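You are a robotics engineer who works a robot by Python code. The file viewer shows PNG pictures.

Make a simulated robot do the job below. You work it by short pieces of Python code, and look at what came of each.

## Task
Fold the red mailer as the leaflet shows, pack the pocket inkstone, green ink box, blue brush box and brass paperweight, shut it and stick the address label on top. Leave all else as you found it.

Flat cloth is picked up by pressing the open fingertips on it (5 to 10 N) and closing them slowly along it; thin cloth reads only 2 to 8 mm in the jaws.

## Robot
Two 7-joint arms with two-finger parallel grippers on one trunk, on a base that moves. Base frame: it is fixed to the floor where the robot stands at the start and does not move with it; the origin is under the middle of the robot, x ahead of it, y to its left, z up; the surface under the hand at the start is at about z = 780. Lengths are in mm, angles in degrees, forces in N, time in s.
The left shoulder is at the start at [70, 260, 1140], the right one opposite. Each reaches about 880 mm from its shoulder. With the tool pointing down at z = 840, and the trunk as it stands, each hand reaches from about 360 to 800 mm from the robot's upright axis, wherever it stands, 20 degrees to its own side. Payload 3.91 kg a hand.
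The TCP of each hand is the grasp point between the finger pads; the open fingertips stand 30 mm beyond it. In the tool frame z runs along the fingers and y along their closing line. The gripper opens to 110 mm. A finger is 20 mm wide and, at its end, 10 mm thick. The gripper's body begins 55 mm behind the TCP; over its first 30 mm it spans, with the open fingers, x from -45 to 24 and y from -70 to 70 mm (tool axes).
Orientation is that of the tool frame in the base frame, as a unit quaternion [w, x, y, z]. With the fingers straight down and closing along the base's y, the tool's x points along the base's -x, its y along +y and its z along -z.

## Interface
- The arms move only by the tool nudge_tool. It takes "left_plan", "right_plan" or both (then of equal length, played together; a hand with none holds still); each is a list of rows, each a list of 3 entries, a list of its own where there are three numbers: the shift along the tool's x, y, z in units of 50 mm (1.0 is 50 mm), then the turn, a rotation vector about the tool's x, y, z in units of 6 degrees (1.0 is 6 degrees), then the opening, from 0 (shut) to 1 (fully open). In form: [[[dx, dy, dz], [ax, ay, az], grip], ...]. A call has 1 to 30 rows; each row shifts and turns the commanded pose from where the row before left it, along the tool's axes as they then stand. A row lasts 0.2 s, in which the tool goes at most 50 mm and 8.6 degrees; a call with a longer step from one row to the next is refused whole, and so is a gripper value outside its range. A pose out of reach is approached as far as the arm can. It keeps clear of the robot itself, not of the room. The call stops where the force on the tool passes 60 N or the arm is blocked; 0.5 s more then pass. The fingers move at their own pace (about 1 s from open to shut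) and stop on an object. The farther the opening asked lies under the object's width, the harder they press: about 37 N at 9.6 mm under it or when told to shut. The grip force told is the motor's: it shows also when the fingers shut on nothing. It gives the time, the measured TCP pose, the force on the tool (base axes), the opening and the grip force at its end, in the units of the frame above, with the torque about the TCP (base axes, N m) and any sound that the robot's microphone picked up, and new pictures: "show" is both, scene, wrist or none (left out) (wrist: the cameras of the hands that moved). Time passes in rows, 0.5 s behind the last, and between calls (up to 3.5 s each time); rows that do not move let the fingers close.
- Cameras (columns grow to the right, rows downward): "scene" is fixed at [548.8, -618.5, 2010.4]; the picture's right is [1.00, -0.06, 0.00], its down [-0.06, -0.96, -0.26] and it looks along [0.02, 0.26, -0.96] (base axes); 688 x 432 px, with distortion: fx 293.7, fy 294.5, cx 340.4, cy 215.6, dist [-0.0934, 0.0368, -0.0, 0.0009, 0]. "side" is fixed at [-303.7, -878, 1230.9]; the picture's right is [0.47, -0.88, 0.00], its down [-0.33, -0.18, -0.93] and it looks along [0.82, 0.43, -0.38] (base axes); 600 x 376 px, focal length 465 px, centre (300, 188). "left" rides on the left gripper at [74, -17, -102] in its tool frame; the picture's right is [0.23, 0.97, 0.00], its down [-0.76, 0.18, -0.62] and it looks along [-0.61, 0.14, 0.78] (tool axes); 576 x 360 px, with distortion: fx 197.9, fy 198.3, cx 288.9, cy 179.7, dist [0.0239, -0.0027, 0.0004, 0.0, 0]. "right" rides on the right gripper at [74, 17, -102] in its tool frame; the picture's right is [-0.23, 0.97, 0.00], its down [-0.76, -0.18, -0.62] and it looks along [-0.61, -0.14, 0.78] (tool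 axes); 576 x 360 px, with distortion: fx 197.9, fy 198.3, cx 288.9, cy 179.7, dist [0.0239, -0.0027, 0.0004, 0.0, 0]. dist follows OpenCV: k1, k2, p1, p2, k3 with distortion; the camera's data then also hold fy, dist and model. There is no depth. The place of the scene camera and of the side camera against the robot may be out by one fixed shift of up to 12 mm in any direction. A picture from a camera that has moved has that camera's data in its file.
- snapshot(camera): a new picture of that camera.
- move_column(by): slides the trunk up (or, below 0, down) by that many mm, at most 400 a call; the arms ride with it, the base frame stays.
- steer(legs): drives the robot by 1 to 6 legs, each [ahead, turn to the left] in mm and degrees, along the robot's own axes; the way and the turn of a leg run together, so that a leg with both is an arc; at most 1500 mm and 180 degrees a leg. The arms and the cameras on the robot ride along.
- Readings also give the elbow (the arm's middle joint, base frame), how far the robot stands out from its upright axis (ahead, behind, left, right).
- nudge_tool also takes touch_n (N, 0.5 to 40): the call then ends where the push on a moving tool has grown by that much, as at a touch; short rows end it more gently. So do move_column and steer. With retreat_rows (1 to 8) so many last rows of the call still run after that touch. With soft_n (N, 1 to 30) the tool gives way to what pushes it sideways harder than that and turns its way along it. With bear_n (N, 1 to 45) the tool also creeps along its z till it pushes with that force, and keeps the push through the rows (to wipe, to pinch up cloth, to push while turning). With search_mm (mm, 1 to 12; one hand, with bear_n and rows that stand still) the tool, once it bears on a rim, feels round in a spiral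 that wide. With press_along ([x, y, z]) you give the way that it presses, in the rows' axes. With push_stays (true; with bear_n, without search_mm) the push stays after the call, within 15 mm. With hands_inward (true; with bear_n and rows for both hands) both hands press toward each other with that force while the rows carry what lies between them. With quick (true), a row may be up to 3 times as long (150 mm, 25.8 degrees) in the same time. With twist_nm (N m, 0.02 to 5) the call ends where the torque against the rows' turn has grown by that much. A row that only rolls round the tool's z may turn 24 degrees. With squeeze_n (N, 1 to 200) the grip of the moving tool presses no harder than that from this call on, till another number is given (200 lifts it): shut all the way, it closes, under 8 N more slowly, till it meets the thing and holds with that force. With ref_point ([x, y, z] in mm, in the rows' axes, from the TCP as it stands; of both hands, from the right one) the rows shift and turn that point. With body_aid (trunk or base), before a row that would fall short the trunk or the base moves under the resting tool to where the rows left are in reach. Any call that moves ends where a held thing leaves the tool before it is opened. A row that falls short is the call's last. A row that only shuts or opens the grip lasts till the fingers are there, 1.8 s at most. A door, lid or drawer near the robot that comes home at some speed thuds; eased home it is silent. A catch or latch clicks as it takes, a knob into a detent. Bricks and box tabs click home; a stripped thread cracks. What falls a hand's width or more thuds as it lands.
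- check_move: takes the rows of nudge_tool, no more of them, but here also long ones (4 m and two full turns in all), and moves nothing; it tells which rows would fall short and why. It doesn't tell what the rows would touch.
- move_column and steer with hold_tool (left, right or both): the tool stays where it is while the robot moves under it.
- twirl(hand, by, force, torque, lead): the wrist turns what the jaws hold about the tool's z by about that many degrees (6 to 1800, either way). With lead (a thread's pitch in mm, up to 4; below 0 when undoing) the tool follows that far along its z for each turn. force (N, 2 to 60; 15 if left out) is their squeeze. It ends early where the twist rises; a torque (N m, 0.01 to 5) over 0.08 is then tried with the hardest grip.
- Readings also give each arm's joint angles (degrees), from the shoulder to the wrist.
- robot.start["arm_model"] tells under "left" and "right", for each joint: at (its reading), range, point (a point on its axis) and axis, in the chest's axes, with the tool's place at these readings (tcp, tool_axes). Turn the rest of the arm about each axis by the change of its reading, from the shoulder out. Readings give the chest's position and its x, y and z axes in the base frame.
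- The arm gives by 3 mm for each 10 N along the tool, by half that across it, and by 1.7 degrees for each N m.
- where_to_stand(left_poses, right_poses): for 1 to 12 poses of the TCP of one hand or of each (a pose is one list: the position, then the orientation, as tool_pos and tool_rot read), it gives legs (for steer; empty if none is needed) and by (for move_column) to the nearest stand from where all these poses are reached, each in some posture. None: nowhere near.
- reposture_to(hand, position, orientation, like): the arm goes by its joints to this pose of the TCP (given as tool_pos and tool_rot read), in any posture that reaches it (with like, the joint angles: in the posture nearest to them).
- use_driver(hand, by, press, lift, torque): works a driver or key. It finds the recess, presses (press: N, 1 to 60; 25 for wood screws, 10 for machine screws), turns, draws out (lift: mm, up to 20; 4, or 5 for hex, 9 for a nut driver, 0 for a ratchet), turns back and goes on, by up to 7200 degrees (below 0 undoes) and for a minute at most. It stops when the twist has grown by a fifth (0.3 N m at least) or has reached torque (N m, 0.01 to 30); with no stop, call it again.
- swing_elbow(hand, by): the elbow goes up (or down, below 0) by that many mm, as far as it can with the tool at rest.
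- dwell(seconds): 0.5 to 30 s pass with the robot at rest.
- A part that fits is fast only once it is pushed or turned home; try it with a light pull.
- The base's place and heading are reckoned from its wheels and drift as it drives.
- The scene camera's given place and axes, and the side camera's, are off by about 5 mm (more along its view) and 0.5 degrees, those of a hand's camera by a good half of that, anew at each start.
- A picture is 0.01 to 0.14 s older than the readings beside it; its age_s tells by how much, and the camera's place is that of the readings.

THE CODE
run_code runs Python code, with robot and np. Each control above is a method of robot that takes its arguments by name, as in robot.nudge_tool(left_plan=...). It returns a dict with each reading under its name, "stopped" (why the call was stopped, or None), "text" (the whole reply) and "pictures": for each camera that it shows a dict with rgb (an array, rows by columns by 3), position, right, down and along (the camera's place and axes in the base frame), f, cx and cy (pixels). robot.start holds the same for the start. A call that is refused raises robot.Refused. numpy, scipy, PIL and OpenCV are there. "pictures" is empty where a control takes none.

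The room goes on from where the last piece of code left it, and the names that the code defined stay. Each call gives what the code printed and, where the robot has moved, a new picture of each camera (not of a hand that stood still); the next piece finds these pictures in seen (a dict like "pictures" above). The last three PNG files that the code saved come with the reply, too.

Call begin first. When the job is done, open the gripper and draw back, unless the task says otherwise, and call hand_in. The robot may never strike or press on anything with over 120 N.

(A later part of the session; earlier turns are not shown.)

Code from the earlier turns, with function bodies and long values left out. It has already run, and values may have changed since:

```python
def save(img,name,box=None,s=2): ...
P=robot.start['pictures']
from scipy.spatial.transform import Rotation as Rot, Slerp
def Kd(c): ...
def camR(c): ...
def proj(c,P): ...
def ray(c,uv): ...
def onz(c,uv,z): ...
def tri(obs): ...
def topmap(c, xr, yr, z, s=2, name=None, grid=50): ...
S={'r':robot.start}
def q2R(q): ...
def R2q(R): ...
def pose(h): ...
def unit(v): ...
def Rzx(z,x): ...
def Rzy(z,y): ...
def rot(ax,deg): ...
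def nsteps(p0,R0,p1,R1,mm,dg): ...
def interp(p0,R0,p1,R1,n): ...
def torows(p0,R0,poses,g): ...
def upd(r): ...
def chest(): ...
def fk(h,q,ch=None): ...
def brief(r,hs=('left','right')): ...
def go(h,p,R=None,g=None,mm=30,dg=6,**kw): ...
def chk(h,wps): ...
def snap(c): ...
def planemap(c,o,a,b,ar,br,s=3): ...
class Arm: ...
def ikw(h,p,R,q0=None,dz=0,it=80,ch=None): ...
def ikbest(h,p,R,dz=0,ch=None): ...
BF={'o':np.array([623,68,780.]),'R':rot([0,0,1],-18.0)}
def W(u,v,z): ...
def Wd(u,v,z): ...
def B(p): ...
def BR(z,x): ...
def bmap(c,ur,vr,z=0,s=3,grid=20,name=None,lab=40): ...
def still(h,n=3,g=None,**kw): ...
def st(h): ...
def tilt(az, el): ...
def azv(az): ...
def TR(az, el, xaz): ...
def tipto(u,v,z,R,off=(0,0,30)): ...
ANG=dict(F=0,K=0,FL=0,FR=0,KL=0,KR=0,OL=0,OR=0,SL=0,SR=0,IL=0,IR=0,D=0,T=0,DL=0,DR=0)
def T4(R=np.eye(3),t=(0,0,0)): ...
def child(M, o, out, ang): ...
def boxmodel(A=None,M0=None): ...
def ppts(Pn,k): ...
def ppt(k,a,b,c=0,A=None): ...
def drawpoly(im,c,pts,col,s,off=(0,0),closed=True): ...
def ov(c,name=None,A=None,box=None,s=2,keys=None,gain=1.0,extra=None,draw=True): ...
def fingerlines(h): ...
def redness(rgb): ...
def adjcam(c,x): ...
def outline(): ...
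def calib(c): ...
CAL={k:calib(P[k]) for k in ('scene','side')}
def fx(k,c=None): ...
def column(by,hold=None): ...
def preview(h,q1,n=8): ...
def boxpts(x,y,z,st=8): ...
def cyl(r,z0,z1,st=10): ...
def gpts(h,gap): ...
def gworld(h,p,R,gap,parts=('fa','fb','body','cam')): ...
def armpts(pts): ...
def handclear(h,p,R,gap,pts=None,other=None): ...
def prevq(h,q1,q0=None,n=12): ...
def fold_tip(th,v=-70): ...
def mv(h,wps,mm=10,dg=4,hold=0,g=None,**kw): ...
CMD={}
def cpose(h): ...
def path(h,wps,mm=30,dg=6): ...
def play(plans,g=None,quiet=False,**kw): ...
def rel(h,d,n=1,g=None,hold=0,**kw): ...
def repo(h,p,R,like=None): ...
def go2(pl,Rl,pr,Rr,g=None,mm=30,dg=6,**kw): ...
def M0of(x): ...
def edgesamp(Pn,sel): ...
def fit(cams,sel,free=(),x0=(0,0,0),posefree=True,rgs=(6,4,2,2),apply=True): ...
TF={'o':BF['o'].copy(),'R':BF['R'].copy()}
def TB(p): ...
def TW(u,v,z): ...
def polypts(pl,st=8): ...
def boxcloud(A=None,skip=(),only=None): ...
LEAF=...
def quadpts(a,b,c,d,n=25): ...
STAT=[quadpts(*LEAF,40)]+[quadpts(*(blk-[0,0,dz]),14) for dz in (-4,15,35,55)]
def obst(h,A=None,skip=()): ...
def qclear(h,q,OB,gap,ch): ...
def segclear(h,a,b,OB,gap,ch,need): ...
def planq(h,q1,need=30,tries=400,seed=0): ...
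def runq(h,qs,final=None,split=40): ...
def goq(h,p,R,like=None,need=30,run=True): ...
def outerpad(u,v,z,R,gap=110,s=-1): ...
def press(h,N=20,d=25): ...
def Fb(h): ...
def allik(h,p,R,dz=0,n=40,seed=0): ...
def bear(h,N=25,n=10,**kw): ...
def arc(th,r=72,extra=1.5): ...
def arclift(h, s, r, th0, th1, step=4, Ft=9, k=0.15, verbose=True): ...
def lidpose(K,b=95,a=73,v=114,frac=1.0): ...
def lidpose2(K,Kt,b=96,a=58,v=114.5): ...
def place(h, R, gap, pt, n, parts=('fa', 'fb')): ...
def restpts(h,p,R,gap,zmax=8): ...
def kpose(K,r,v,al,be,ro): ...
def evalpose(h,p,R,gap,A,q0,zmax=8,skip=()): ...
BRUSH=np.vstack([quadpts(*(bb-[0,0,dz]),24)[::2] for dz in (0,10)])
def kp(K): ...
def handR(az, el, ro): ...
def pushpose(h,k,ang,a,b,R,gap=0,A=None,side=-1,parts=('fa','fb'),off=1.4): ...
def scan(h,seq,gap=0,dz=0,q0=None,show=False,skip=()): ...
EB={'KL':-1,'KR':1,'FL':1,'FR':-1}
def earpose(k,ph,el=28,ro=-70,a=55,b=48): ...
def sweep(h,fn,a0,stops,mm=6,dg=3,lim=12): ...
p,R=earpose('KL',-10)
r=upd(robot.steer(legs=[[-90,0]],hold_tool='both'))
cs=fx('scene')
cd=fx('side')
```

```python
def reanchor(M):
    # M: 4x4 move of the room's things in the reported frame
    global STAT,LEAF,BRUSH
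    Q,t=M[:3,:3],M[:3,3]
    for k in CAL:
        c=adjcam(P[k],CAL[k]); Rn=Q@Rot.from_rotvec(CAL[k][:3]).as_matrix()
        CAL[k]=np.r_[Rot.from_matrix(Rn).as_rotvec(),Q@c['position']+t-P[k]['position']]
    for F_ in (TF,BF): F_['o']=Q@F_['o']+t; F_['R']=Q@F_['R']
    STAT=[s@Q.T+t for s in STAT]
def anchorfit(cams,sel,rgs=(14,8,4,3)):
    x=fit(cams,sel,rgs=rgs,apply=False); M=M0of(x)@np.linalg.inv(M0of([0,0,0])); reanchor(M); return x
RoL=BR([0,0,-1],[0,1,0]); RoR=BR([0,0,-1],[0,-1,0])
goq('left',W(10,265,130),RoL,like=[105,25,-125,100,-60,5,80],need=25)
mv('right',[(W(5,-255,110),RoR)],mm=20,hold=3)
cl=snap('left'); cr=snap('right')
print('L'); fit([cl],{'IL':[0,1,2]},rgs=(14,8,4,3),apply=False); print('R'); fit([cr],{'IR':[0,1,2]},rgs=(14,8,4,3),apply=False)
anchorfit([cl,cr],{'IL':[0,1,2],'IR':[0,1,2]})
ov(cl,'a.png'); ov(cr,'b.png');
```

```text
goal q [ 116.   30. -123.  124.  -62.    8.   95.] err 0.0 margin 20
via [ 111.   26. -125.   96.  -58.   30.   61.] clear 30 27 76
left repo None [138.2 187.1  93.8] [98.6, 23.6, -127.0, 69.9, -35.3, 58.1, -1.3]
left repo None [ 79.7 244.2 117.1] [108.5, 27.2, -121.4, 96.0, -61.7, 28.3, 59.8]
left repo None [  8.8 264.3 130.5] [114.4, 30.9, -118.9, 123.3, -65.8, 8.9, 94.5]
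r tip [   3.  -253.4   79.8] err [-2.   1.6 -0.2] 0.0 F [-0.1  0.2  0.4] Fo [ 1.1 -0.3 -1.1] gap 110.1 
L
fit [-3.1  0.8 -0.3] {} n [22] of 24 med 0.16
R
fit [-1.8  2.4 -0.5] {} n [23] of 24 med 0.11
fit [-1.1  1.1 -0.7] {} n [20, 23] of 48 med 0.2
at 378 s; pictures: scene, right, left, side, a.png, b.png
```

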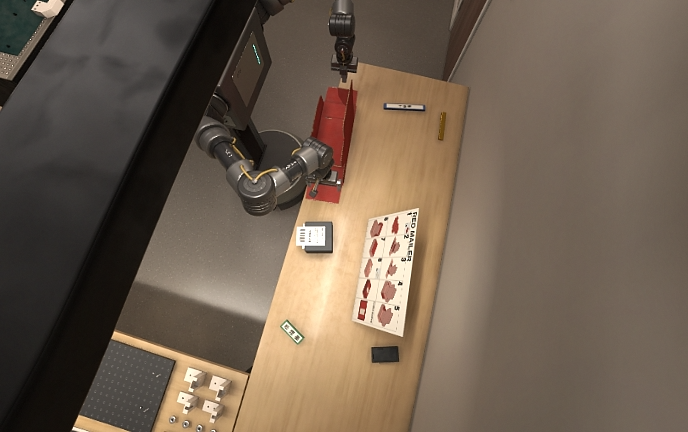

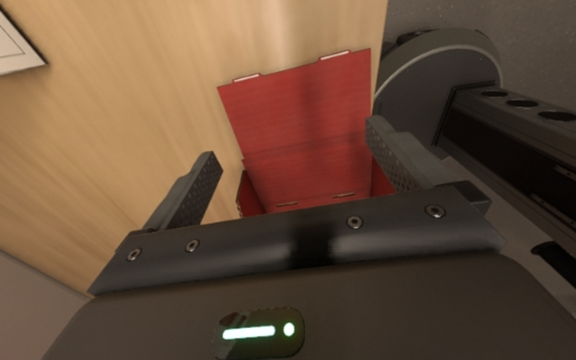

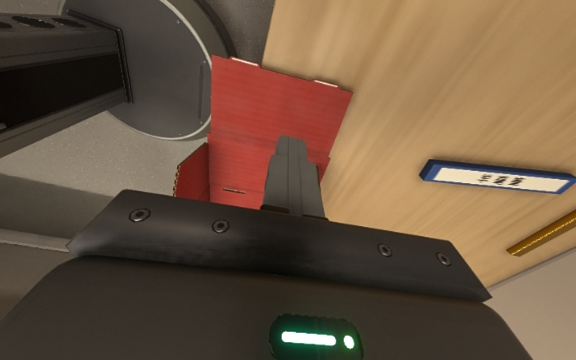

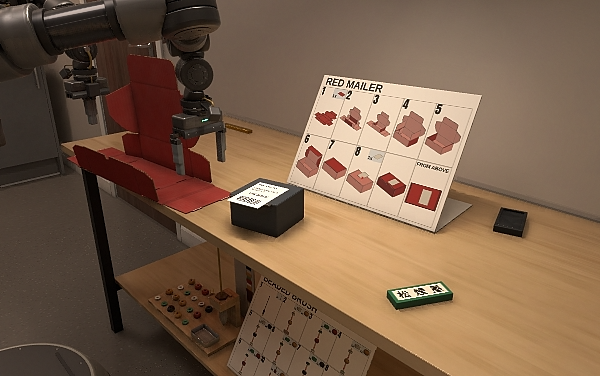

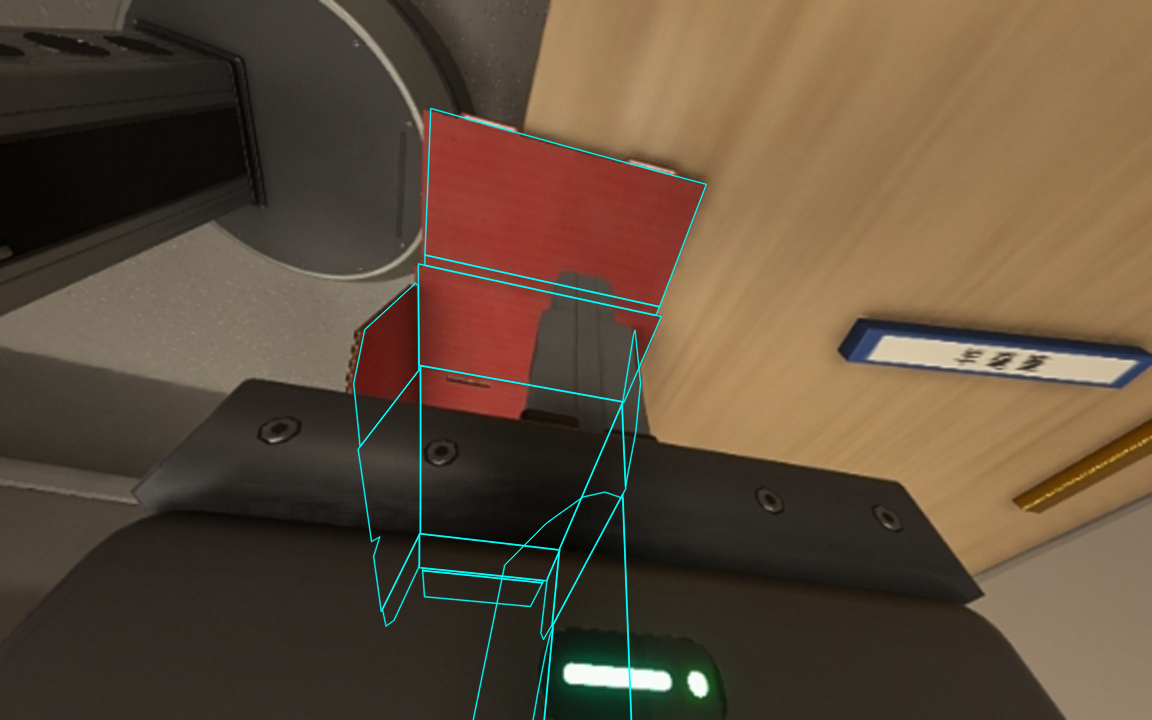

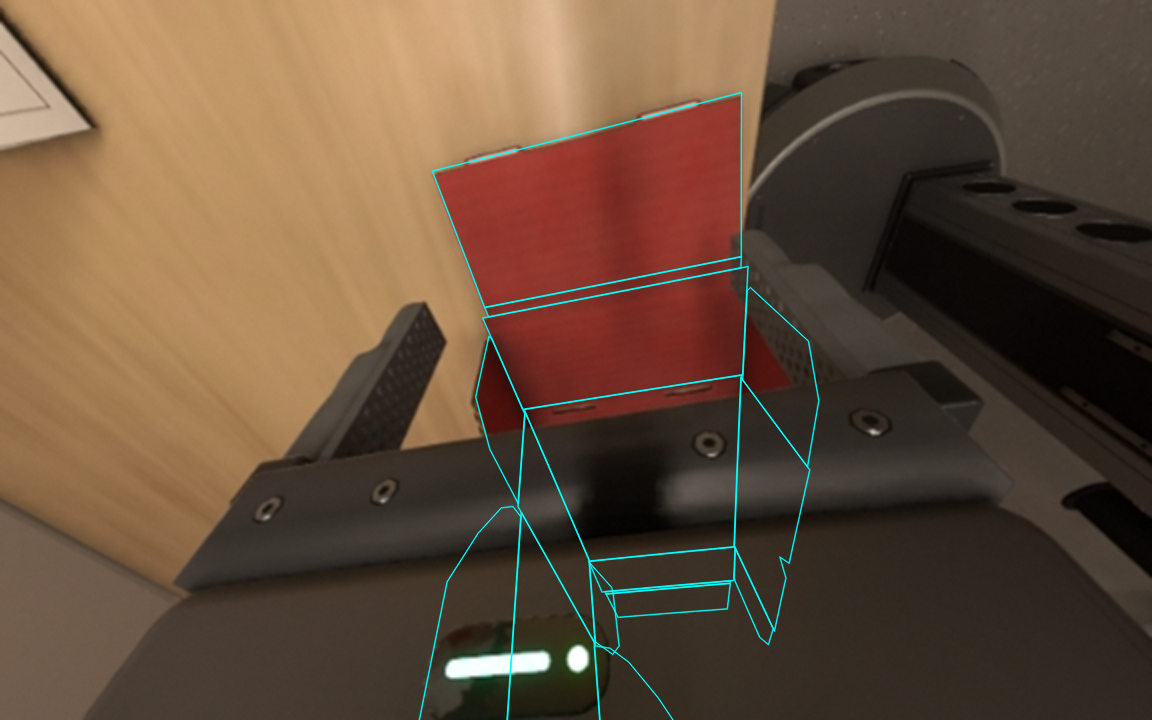

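```python
FLAT=('OL','SL','IL','OR','SR','IR','base')
print(B(chest()[0]))
for dz in (0,100):
  for az,el,ro in [(135,45,-45),(130,55,-45),(120,45,0),(150,60,-60),(180,70,-90)]:
    seq=[(pushpose('left','F',ph,62,-85,handR(az,el,ro)),{'F':max(ph,82)}) for ph in (72,90,110,127)]
    print('F',dz,az,el,ro,scan('left',seq,dz=dz,skip=FLAT))
  for az0,az1,el,ro in [(130,90,45,-45),(130,90,50,0),(140,90,55,-45),(150,90,65,-45)]:
    seq=[(pushpose('left','FL',ph,66,14,handR(np.interp(ph,[0,118],[az0,az1]),el,ro),A={'F':89}),{'FL':max(ph,0),'F':89}) for ph in (-12,0,30,60,90,118)]
    print('FL',dz,az0,el,ro,scan('left',seq,dz=dz,skip=FLAT))
```

```text
[-454.81106138   79.31521266  367.9       ]
F 0 135 45 -45 {'err': 46, 'marg': 0, 'clear': 13, 'zmin': -13, 'other': 287, 'q0': [43, 29, -95, 144, 19, -93, -90]}
F 0 130 55 -45 {'err': 46, 'marg': 0, 'clear': 10, 'zmin': 86, 'other': 275, 'q0': [107, -12, -131, 144, -60, -59, 62]}
F 0 120 45 0 {'err': 44, 'marg': 0, 'clear': 6, 'zmin': 81, 'other': 294, 'q0': [86, 22, -120, 144, -35, -67, -54]}
F 0 150 60 -60 {'err': 38, 'marg': 0, 'clear': 12, 'zmin': 89, 'other': 261, 'q0': [110, -23, -127, 144, -75, -44, 117]}
F 0 180 70 -90 {'err': 0, 'marg': 4, 'clear': 9, 'zmin': 107, 'other': 256, 'q0': [113, -19, -118, 136, -68, -17, 156]}
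FL 0 130 45 -45 {'err': 50, 'marg': 0, 'clear': 13, 'zmin': 23, 'other': 335, 'q0': [46, 54, -94, 144, -13, -64, -63]}
FL 0 130 50 0 {'err': 53, 'marg': 0, 'clear': 1, 'zmin': 44, 'other': 318, 'q0': [66, 48, -110, 144, -27, -65, -82]}
FL 0 140 55 -45 {'err': 100, 'marg': 0, 'clear': 2, 'zmin': 43, 'other': 319, 'q0': [102, 2, -147, 144, -23, -76, 28]}
FL 0 150 65 -45 {'err': 65, 'marg': 0, 'clear': 1, 'zmin': 61, 'other': 303, 'q0': [101, -8, -140, 144, -68, -57, 84]}
F 100 135 45 -45 {'err': 0, 'marg': 9, 'clear': 13, 'zmin': 40, 'other': 287, 'q0': [-13, 13, -38, 135, -7, -71, -127]}
F 100 130 55 -45 {'err': 0, 'marg': 9, 'clear': 10, 'zmin': 86, 'other': 275, 'q0': [79, 7, -124, 135, -58, -67, 25]}
F 100 120 45 0 {'err': 0, 'marg': 10, 'clear': 6, 'zmin': 81, 'other': 294, 'q0': [41, 39, -94, 134, -10, -59, -119]}
F 100 150 60 -60 {'err': 0, 'marg': 10, 'clear': 12, 'zmin': 58, 'other': 261, 'q0': [35, 23, -95, 134, 27, -99, -73]}
F 100 180 70 -90 {'err': 0, 'marg': 4, 'clear': 9, 'zmin': 107, 'other': 247, 'q0': [93, -19, -128, 126, -74, -30, 151]}
FL 100 130 45 -45 {'err': 0, 'marg': 11, 'clear': 13, 'zmin': 23, 'other': 335, 'q0': [14, 50, -73, 133, 3, -50, -96]}
FL 100 130 50 0 {'err': 0, 'marg': 11, 'clear': 1, 'zmin': 44, 'other': 318, 'q0': [29, 52, -89, 133, 1, -54, -129]}
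FL 100 140 55 -45 {'err': 0, 'marg': 9, 'clear': 2, 'zmin': 43, 'other': 319, 'q0': [31, 45, -85, 135, -18, -70, -60]}
FL 100 150 65 -45 {'err': 0, 'marg': 9, 'clear': 1, 'zmin': 61, 'other': 303, 'q0': [79, 10, -133, 135, -68, -64, 53]}
at 378 s; pictures: none, as the robot has not moved
```

```python
column(150,'both'); CMD.clear()
RoR=BR([0,0,-1],[0,-1,0])
mv('right',[(W(3,-250,60),RoR),(W(3,-250,37),RoR)],mm=20,g=1.0); bear('right',35)
fF=lambda ph: pushpose('left','F',ph,62,-85,handR(127,42,-45))
def fe(k,ph):
    h='left' if k[1]=='L' else 'right'; s=1 if k[1]=='L' else -1
    az=np.interp(ph,[0,118],[50,100]) if k[0]=='K' else np.interp(ph,[0,118],[128,88])
    return pushpose(h,k,ph,66,EB[k]*14,handR(s*az,45,-45*s))
print(scan('left',[(fF(ph),{'F':max(ph,82)}) for ph in (65,90,110,127)],skip=FLAT,show=True))
print(scan('left',[(fe('FL',ph),{'FL':max(ph,0)}) for ph in (-15,0,60,118)],skip=FLAT,show=True))
print(scan('left',[(fe('KL',ph),{'KL':max(ph,11)}) for ph in (-5,11,60,118)],skip=FLAT,show=True))
```

```text
column None [117.4, 249.5, 1296.5] [-809.0, 131.0]
r tip [   5.2 -249.7    9.5] err [2.3 0.3 2.5] 0.2 F [-0.7 -0.3 -0.5] Fo [-0.7  0.3 -0.3] gap 110.1 
right B [   4.9 -250.1   33. ] z [ 0.    -0.003 -1.   ] x [ 0.002 -1.     0.003] F [-3.8 -5.1 33.6] gap 110.1
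{'F': 82} [-130.  101.   72.] [  -6.   26.  -46.  126.  -12.  -54. -114.] [  0.  18.  26.  64. 298.]
{'F': 90} [-106.   95.   82.] [   4.   29.  -53.  125.  -13.  -55. -104.] [  0.  19.  11.  74. 284.]
{'F': 110} [-85.  94.  80.] [ 11.  31. -58. 123. -15. -53. -97.] [  0.  21.  15.  71. 279.]
{'F': 127} [-69.  94.  71.] [ 15.  32. -61. 120. -14. -51. -94.] [  0.  24.  18.  63. 277.]
{'err': 0, 'marg': 18, 'clear': 11, 'zmin': 63, 'other': 277, 'q0': [-13, 18, -33, 126, -23, -54, -118]}
{'FL': 0} [-125.  195.   33.] [  -7.   41.  -45.  123.  -14.  -42. -105.] [  0.  21.  27.  29. 391.]
{'FL': 0} [-107.  199.   34.] [  -2.   43.  -49.  122.  -14.  -40. -100.] [  0.  22.  11.  30. 392.]
{'FL': 60} [-36. 187.  34.] [ 25.  44. -61. 108. -34. -20. -92.] [  0.  36.  16.  30. 368.]
{'FL': 118} [-21. 124.  35.] [ 45.  36. -80.  97. -38.  -6. -94.] [  0.  46.  12.  31. 304.]
{'err': 0, 'marg': 21, 'clear': 11, 'zmin': 29, 'other': 304, 'q0': [-10, 38, -39, 123, -19, -42, -106]}
{'KL': 11} [111. 196.  36.] [  71.   10. -132.   35.  -36.   67. -122.] [  0.  15.  30.  32. 388.]
{'KL': 11} [ 92. 198.  35.] [  71.   17. -120.   47.  -43.   53. -123.] [  0.  27.  12.  31. 386.]
{'KL': 60} [ 31. 187.  23.] [  59.   35.  -98.   79.  -37.   20. -104.] [  0.  47.  16.  19. 370.]
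{'KL': 118} [ 14. 124.  23.] [ 47.  35. -87.  94. -27. -10. -86.] [  0.  50.  16.  19. 307.]
{'err': 0, 'marg': 15, 'clear': 12, 'zmin': 19, 'other': 307, 'q0': [71, 10, -132, 35, -36, 67, -122]}
at 385 s; pictures: scene, right, side
```

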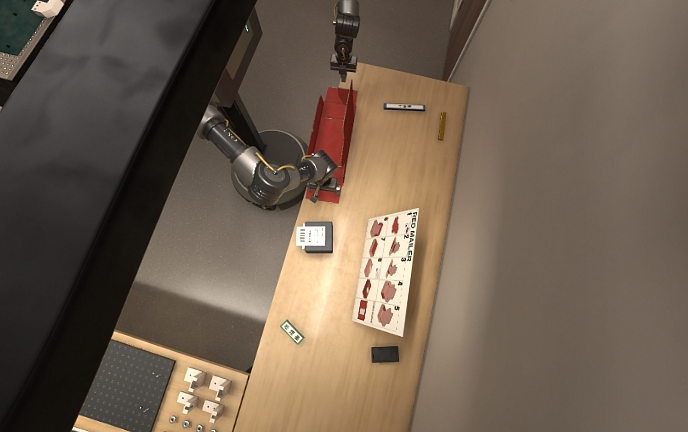

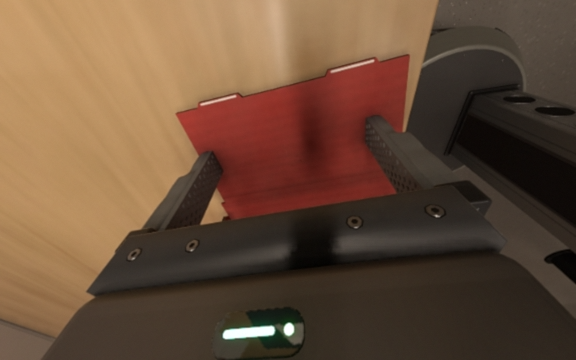

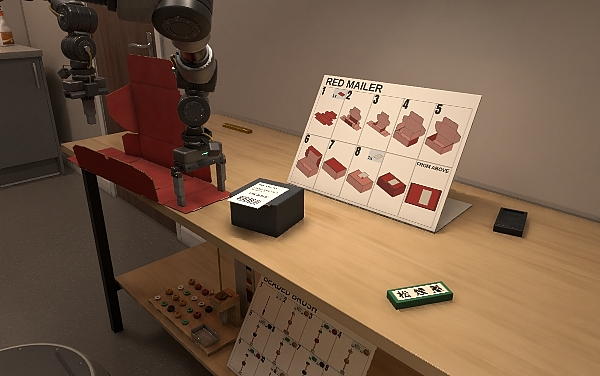

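```python
def sweep(h,fn,a0,stops,mm=6,dg=3,lim=8,touch=6):
    for a1 in stops:
        kw={'touch_n':touch} if touch else {}
        mv(h,[fn(k) for k in np.linspace(a0,a1,max(2,int(abs(a1-a0)/6)+1))[1:]],mm=mm,dg=dg,hold=3,**kw); a0=a1
        if np.linalg.norm(Fb(h))>lim or S['r']['stopped']: print('halt at',a1); return None
    return a0
p,R=fF(65)
goq('left',p+Wd(-15,25,35),R,like=[10,35,-65,125,-5,-55,-110],need=30)
mv('left',[(p,R)],mm=12,hold=2)
a=sweep('left',fF,65,(90,110,127))
cd=fx('side'); ANG['F']=125; fit([cd],{'F':[1,4],'FL':[3,4]},free=('F',),posefree=False,apply=False); ov(cd,'a.png',box=(30,20,330,240),s=4)
if a: 
    sweep('left',fF,a,(68,),mm=10,touch=None)
    cd=fx('side'); cs=fx('scene'); ANG['F']=88
    fit([cd,cs],{'T':[0,3,6],'DL':[3,4,5],'F':[1,4],'FL':[2,3,4],'IR':[0,1],'IL':[1,2],'KL':[2,3],'KR':[2]},free=('K','F'),rgs=(4,3,2,2))
    ov(cd,'b.png',box=(30,20,330,240),s=4)
```

```text
goal q [   5.   37.  -65.  135.    2.  -58. -108.] err 0.0 margin 9
via [  88.   32. -115.  134.  -68.  -14.   23.] clear 75 32 32
left repo None [-109.9  260.9  151.6] [86.3, 32.9, -113.3, 133.8, -69.0, -15.1, 22.6]
left repo None [-181.6  107.3  140.9] [59.0, 34.3, -96.7, 134.4, -45.6, -29.3, -21.3]
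left repo None [-168.4   55.7  157.7] [33.4, 36.0, -82.6, 134.4, -20.1, -43.1, -65.1]
left repo None [-144.6  126.9  107.1] [6.3, 37.7, -66.5, 134.3, 3.3, -57.7, -108.3]
l tip [-116.4   82.7   53.4] err [ 0.3 -0.5  1.4] 0.3 F [ 0.8  1.  -0.3] Fo [-4.5 -3.8 35.5] gap 0.0 
l tip [-92.5  76.3  63.3] err [-0.1 -1.2  0.9] 0.6 F [-0.2  0.6  0.8] Fo [-3.7 -2.9 35.7] gap 0.0 
l tip [-73.5  75.6  60.6] err [-2.3 -1.1  1. ] 0.5 F [-2.1  0.6 -0.5] Fo [-3.8 -3.8 34.4] gap 0.0 
l tip [-55.   74.6  52. ] err [-0.1 -1.9  0.6] 0.5 F [-3.8 -1.1  0.7] Fo [-2.9 -3.5 35. ] gap 0.0 
fit [ 0. -0. -0.] {'F': 124.0} n [8] of 24 med 0.85
l tip [-113.5   80.4   55.9] err [ 0.6 -1.7  1.8] 0.4 F [0.1 0.3 0.7] Fo [-3.6 -2.6 34.4] gap 0.0 
fit [ 1.2  0.1 -0.2] {'K': 93.2, 'F': 92.2} n [88, 84] of 109 med 0.29
at 402 s; pictures: scene, left, side, a.png, b.png
```

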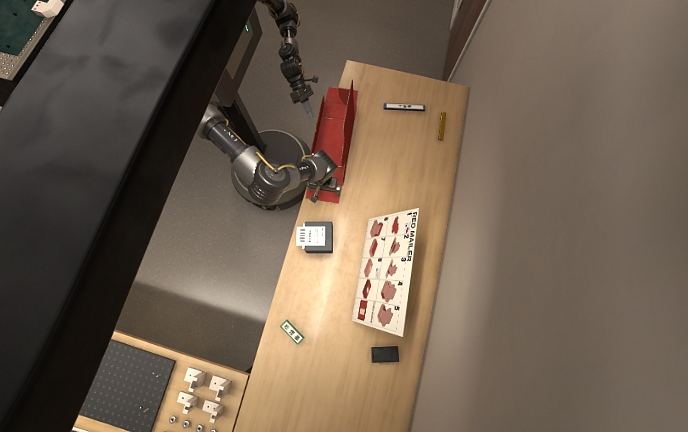

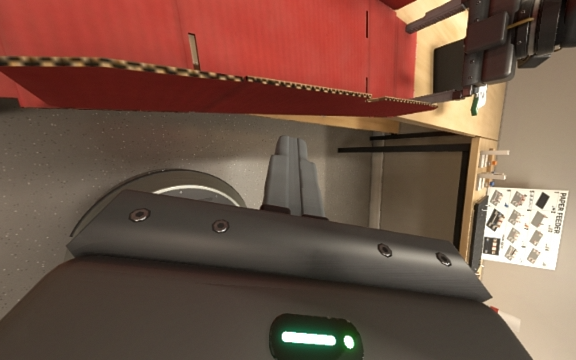

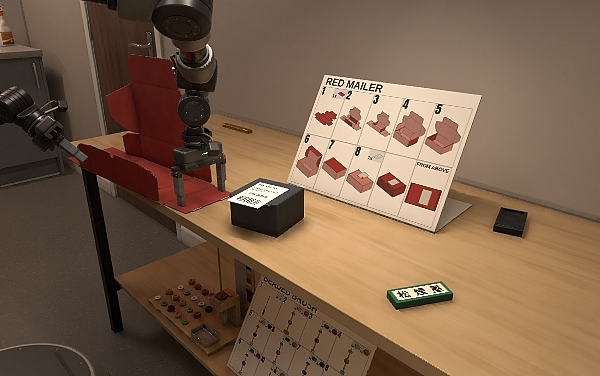

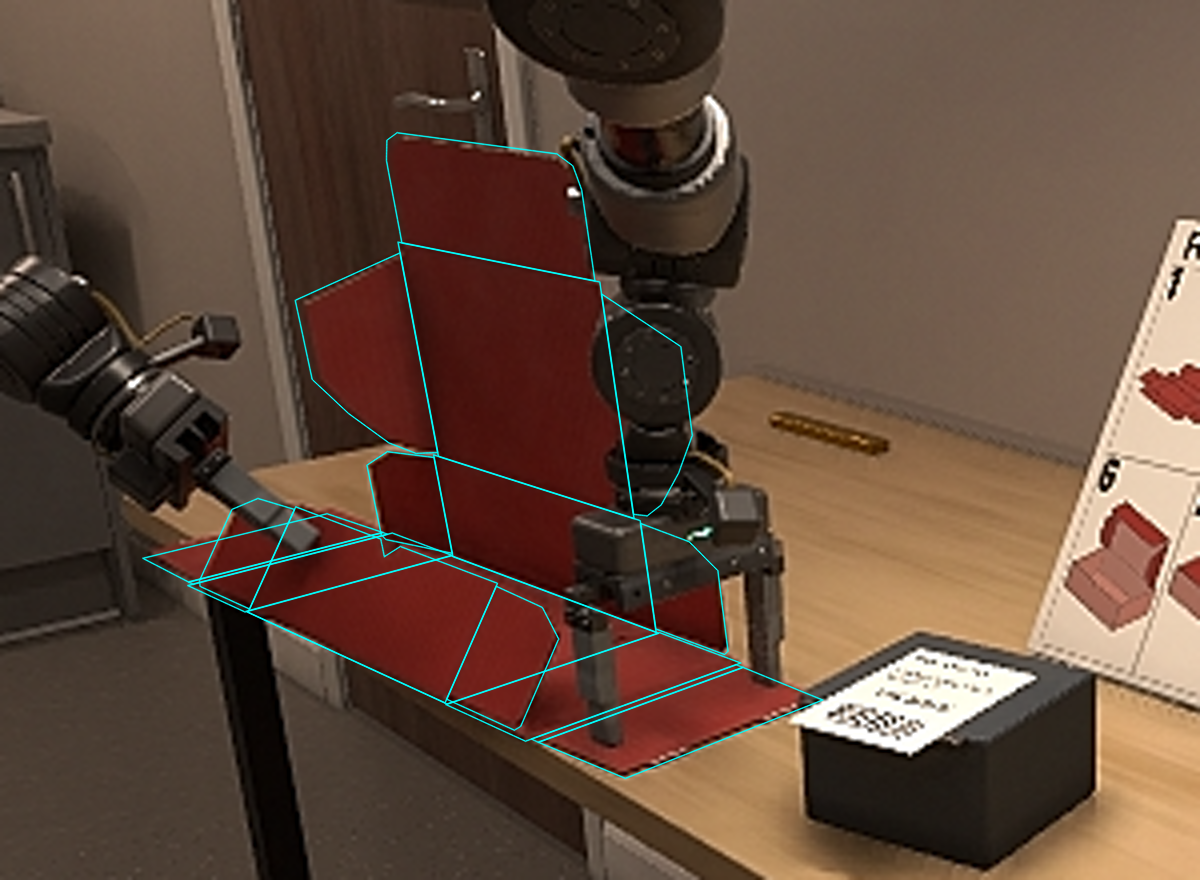

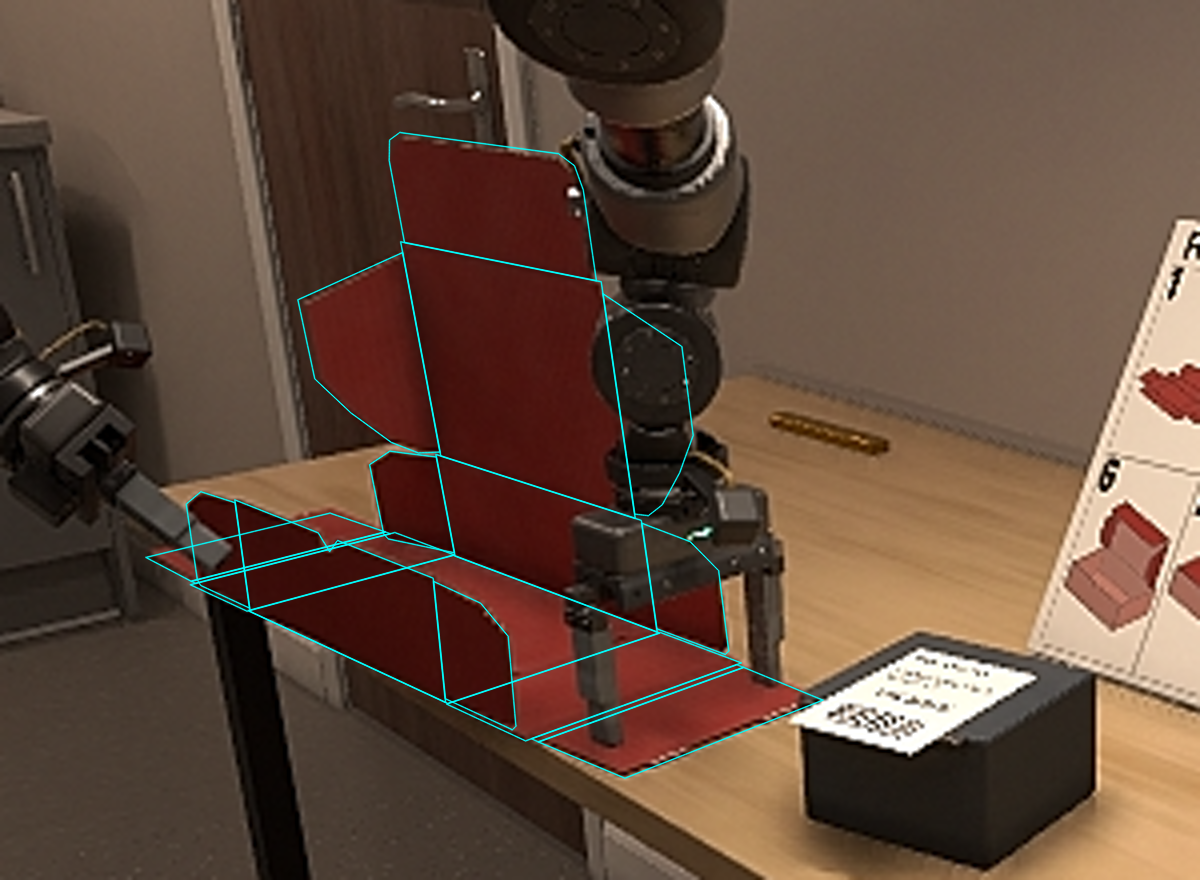

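```python
f=lambda x: fe('FL',x)
p,R=f(-15)
mv('left',[(p+Wd(-10,-20,20),R),(p,R)],mm=12,hold=2)
a=sweep('left',f,-15,(10,25,40),touch=4,lim=5)
ov(snap('left'),'a.png',{'FL':40}); ov(fx('side'),'b.png',{'FL':40},box=(30,20,330,240),s=4);
```

```text
l tip [-108.7  176.    15.6] err [ 0.3 -1.8 -0. ] 0.3 F [-0.1 -0.5 -0.3] Fo [-3.5 -2.9 34.5] gap 0.0 
l tip [-81.2 180.4  12.6] err [-0.8 -2.3 -0.6] 0.6 F [-0.7  0.2  0.4] Fo [-3.3 -2.3 35.8] gap 0.0 
STOP stopped in row 4 (left hand): the force on the tool changed by as much as was asked; the commanded pose now li
l tip [-76.2 182.5  11.8] err [-15.1  -1.4   2.2] 2.6 F [-0.6  1.5  0.6] Fo [-2.3 -3.5 35. ] gap 0.0 
halt at 25
at 408 s; pictures: scene, left, side, a.png, b.png
```

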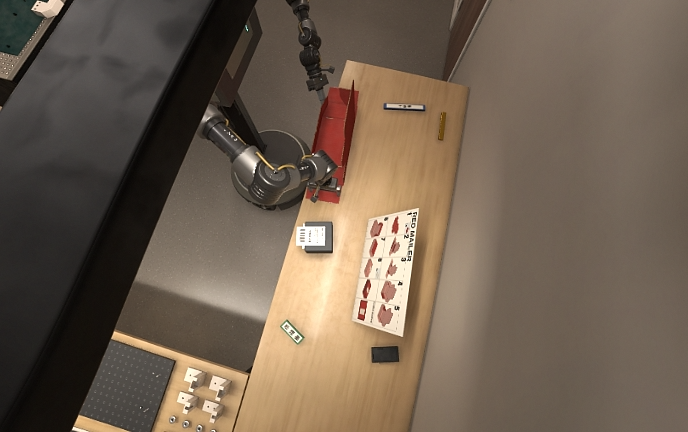

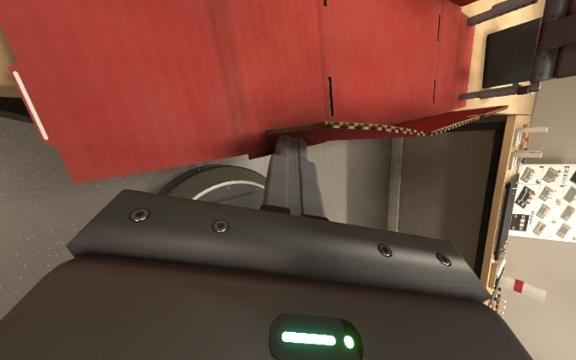

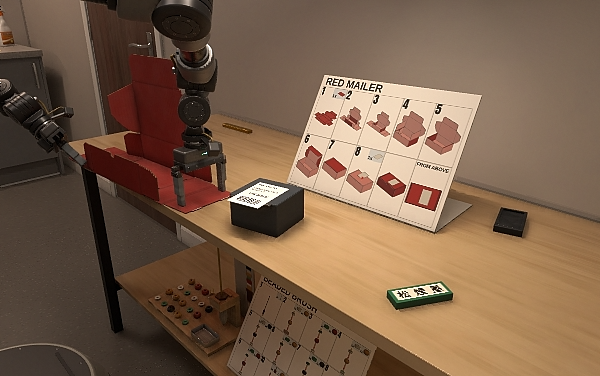

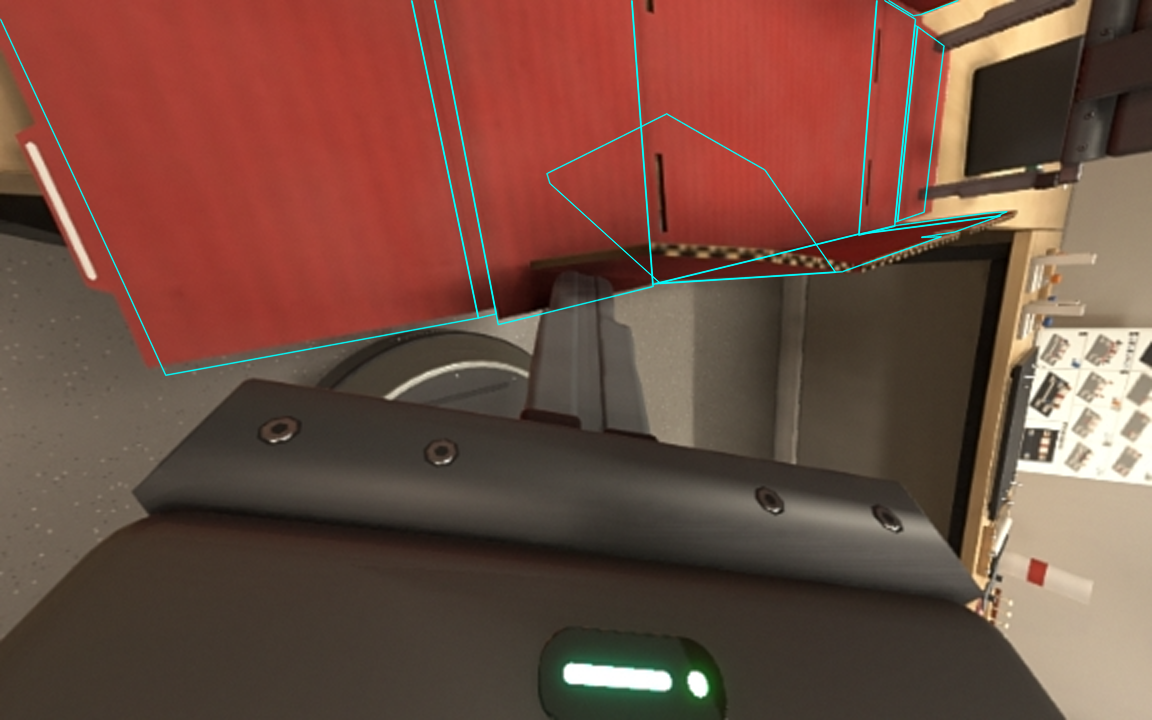

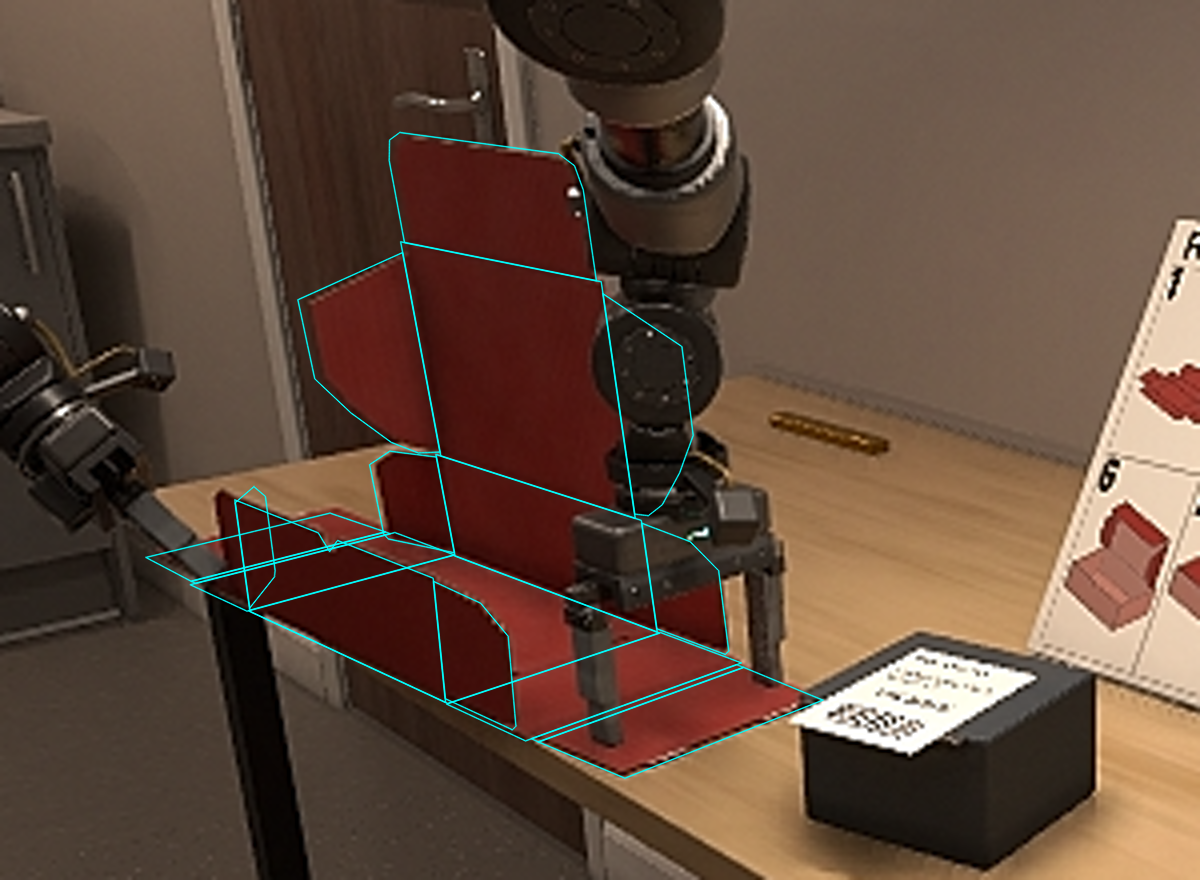

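```python
def fe(k,ph,zlow=8):
    h='left' if k[1]=='L' else 'right'; s=1 if k[1]=='L' else -1
    az=np.interp(ph,[0,118],[50,100]) if k[0]=='K' else np.interp(ph,[0,118],[128,88])
    p,R=pushpose(h,k,ph,66,EB[k]*20,handR(s*az,45,-45*s),A={'F':91,'K':91})
    z=B(gworld(h,p,R,0,('fa','fb')))[:,2].min(); return p+[0,0,zlow-z],R
mv('left',[f(12)],mm=4,hold=2)
a=sweep('left',f,12,(25,40,55),touch=4,lim=5)
ov(snap('left'),'a.png',{'FL':55});
```

```text
l tip [-78.9 182.7  19.5] err [-0.1 -0.4  1.6] 1.3 F [-1.1 -0.3 -0.7] Fo [-3.2 -3.3 35.3] gap 0.0 
l tip [-61.7 182.2  21.4] err [ 0.5 -1.6  3.4] 1.1 F [-1.6  0.8  0.7] Fo [-1.1 -3.1 35.1] gap 0.0 
l tip [-43.3 178.8  19.2] err [ 1.8 -2.   1.2] 1.3 F [-1.4  0.3 -0.3] Fo [-2.1 -3.1 34.2] gap 0.0 
l tip [-29.8 169.7  18.5] err [ 1.1 -1.   0.5] 1.3 F [-0.6  0.8  1. ] Fo [-1.3 -3.4 34.8] gap 0.0
at 414 s; pictures: scene, left, side, a.png
```

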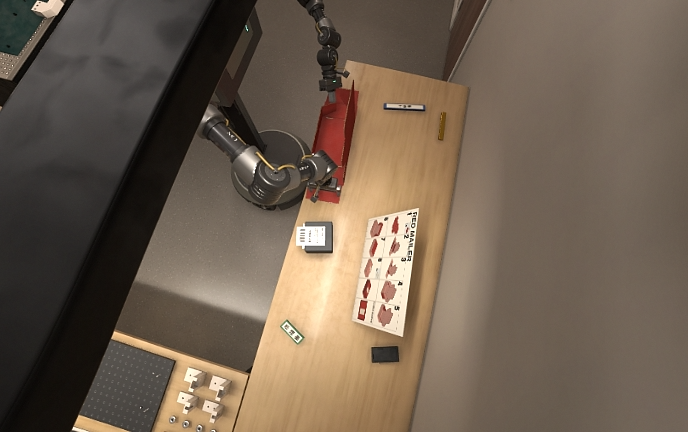

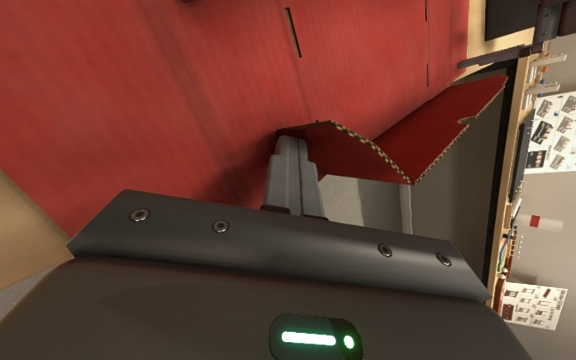

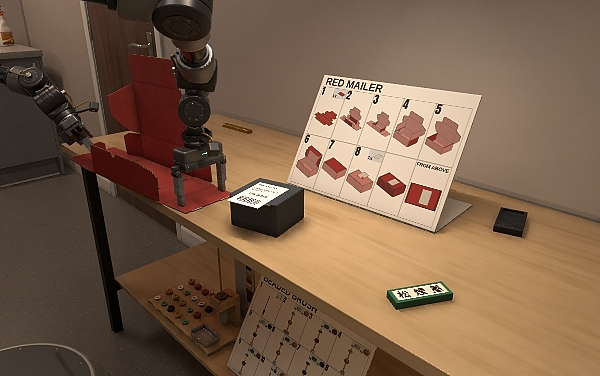

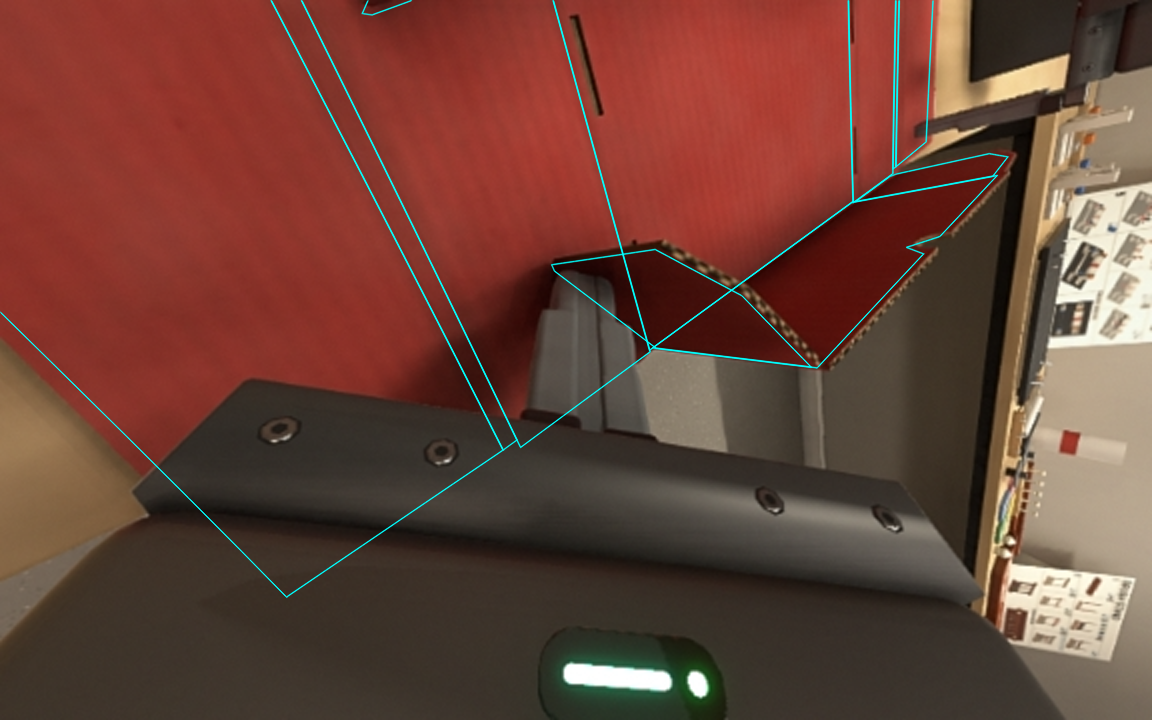

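```python
a=sweep('left',f,55,(70,85,100,116),touch=4,lim=5)
ov(snap('left'),'a.png',{'FL':116})
if a:
    sweep('left',f,a,(65,),mm=10,touch=None)
    ANG['FL']=90; ov(snap('left'),'b.png'); ov(fx('scene'),'c.png',box=(280,70,390,170),s=9)
```

```text
l tip [-21.  153.1  19.7] err [ 0.1 -3.4  1.7] 0.9 F [-1.3  0.9  0.1] Fo [-1.7 -3.9 35.1] gap 0.0 
l tip [-17.3 137.8  17. ] err [-1.2 -2.3 -0.8] 1.2 F [-0.3  0.9 -0.3] Fo [-2.7 -2.5 34.8] gap 0.0 
l tip [-15.9 120.6  19.3] err [-0.2 -2.2  1.3] 1.1 F [-0.3  0.3 -0.4] Fo [-1.9 -3.7 35.7] gap 0.0 
l tip [-19.1 103.   17.7] err [ 0.2 -2.1 -0.3] 1.0 F [0.5 0.5 0.6] Fo [-2.1 -3.  34.1] gap 0.0 
l tip [-21.7 158.9  18.3] err [ 2.2 -2.7  0.4] 1.1 F [ 0.3  0.2 -0.6] Fo [-1.1 -2.5 35. ] gap 0.0
at 423 s; pictures: scene, left, side, a.png, b.png, c.png
```

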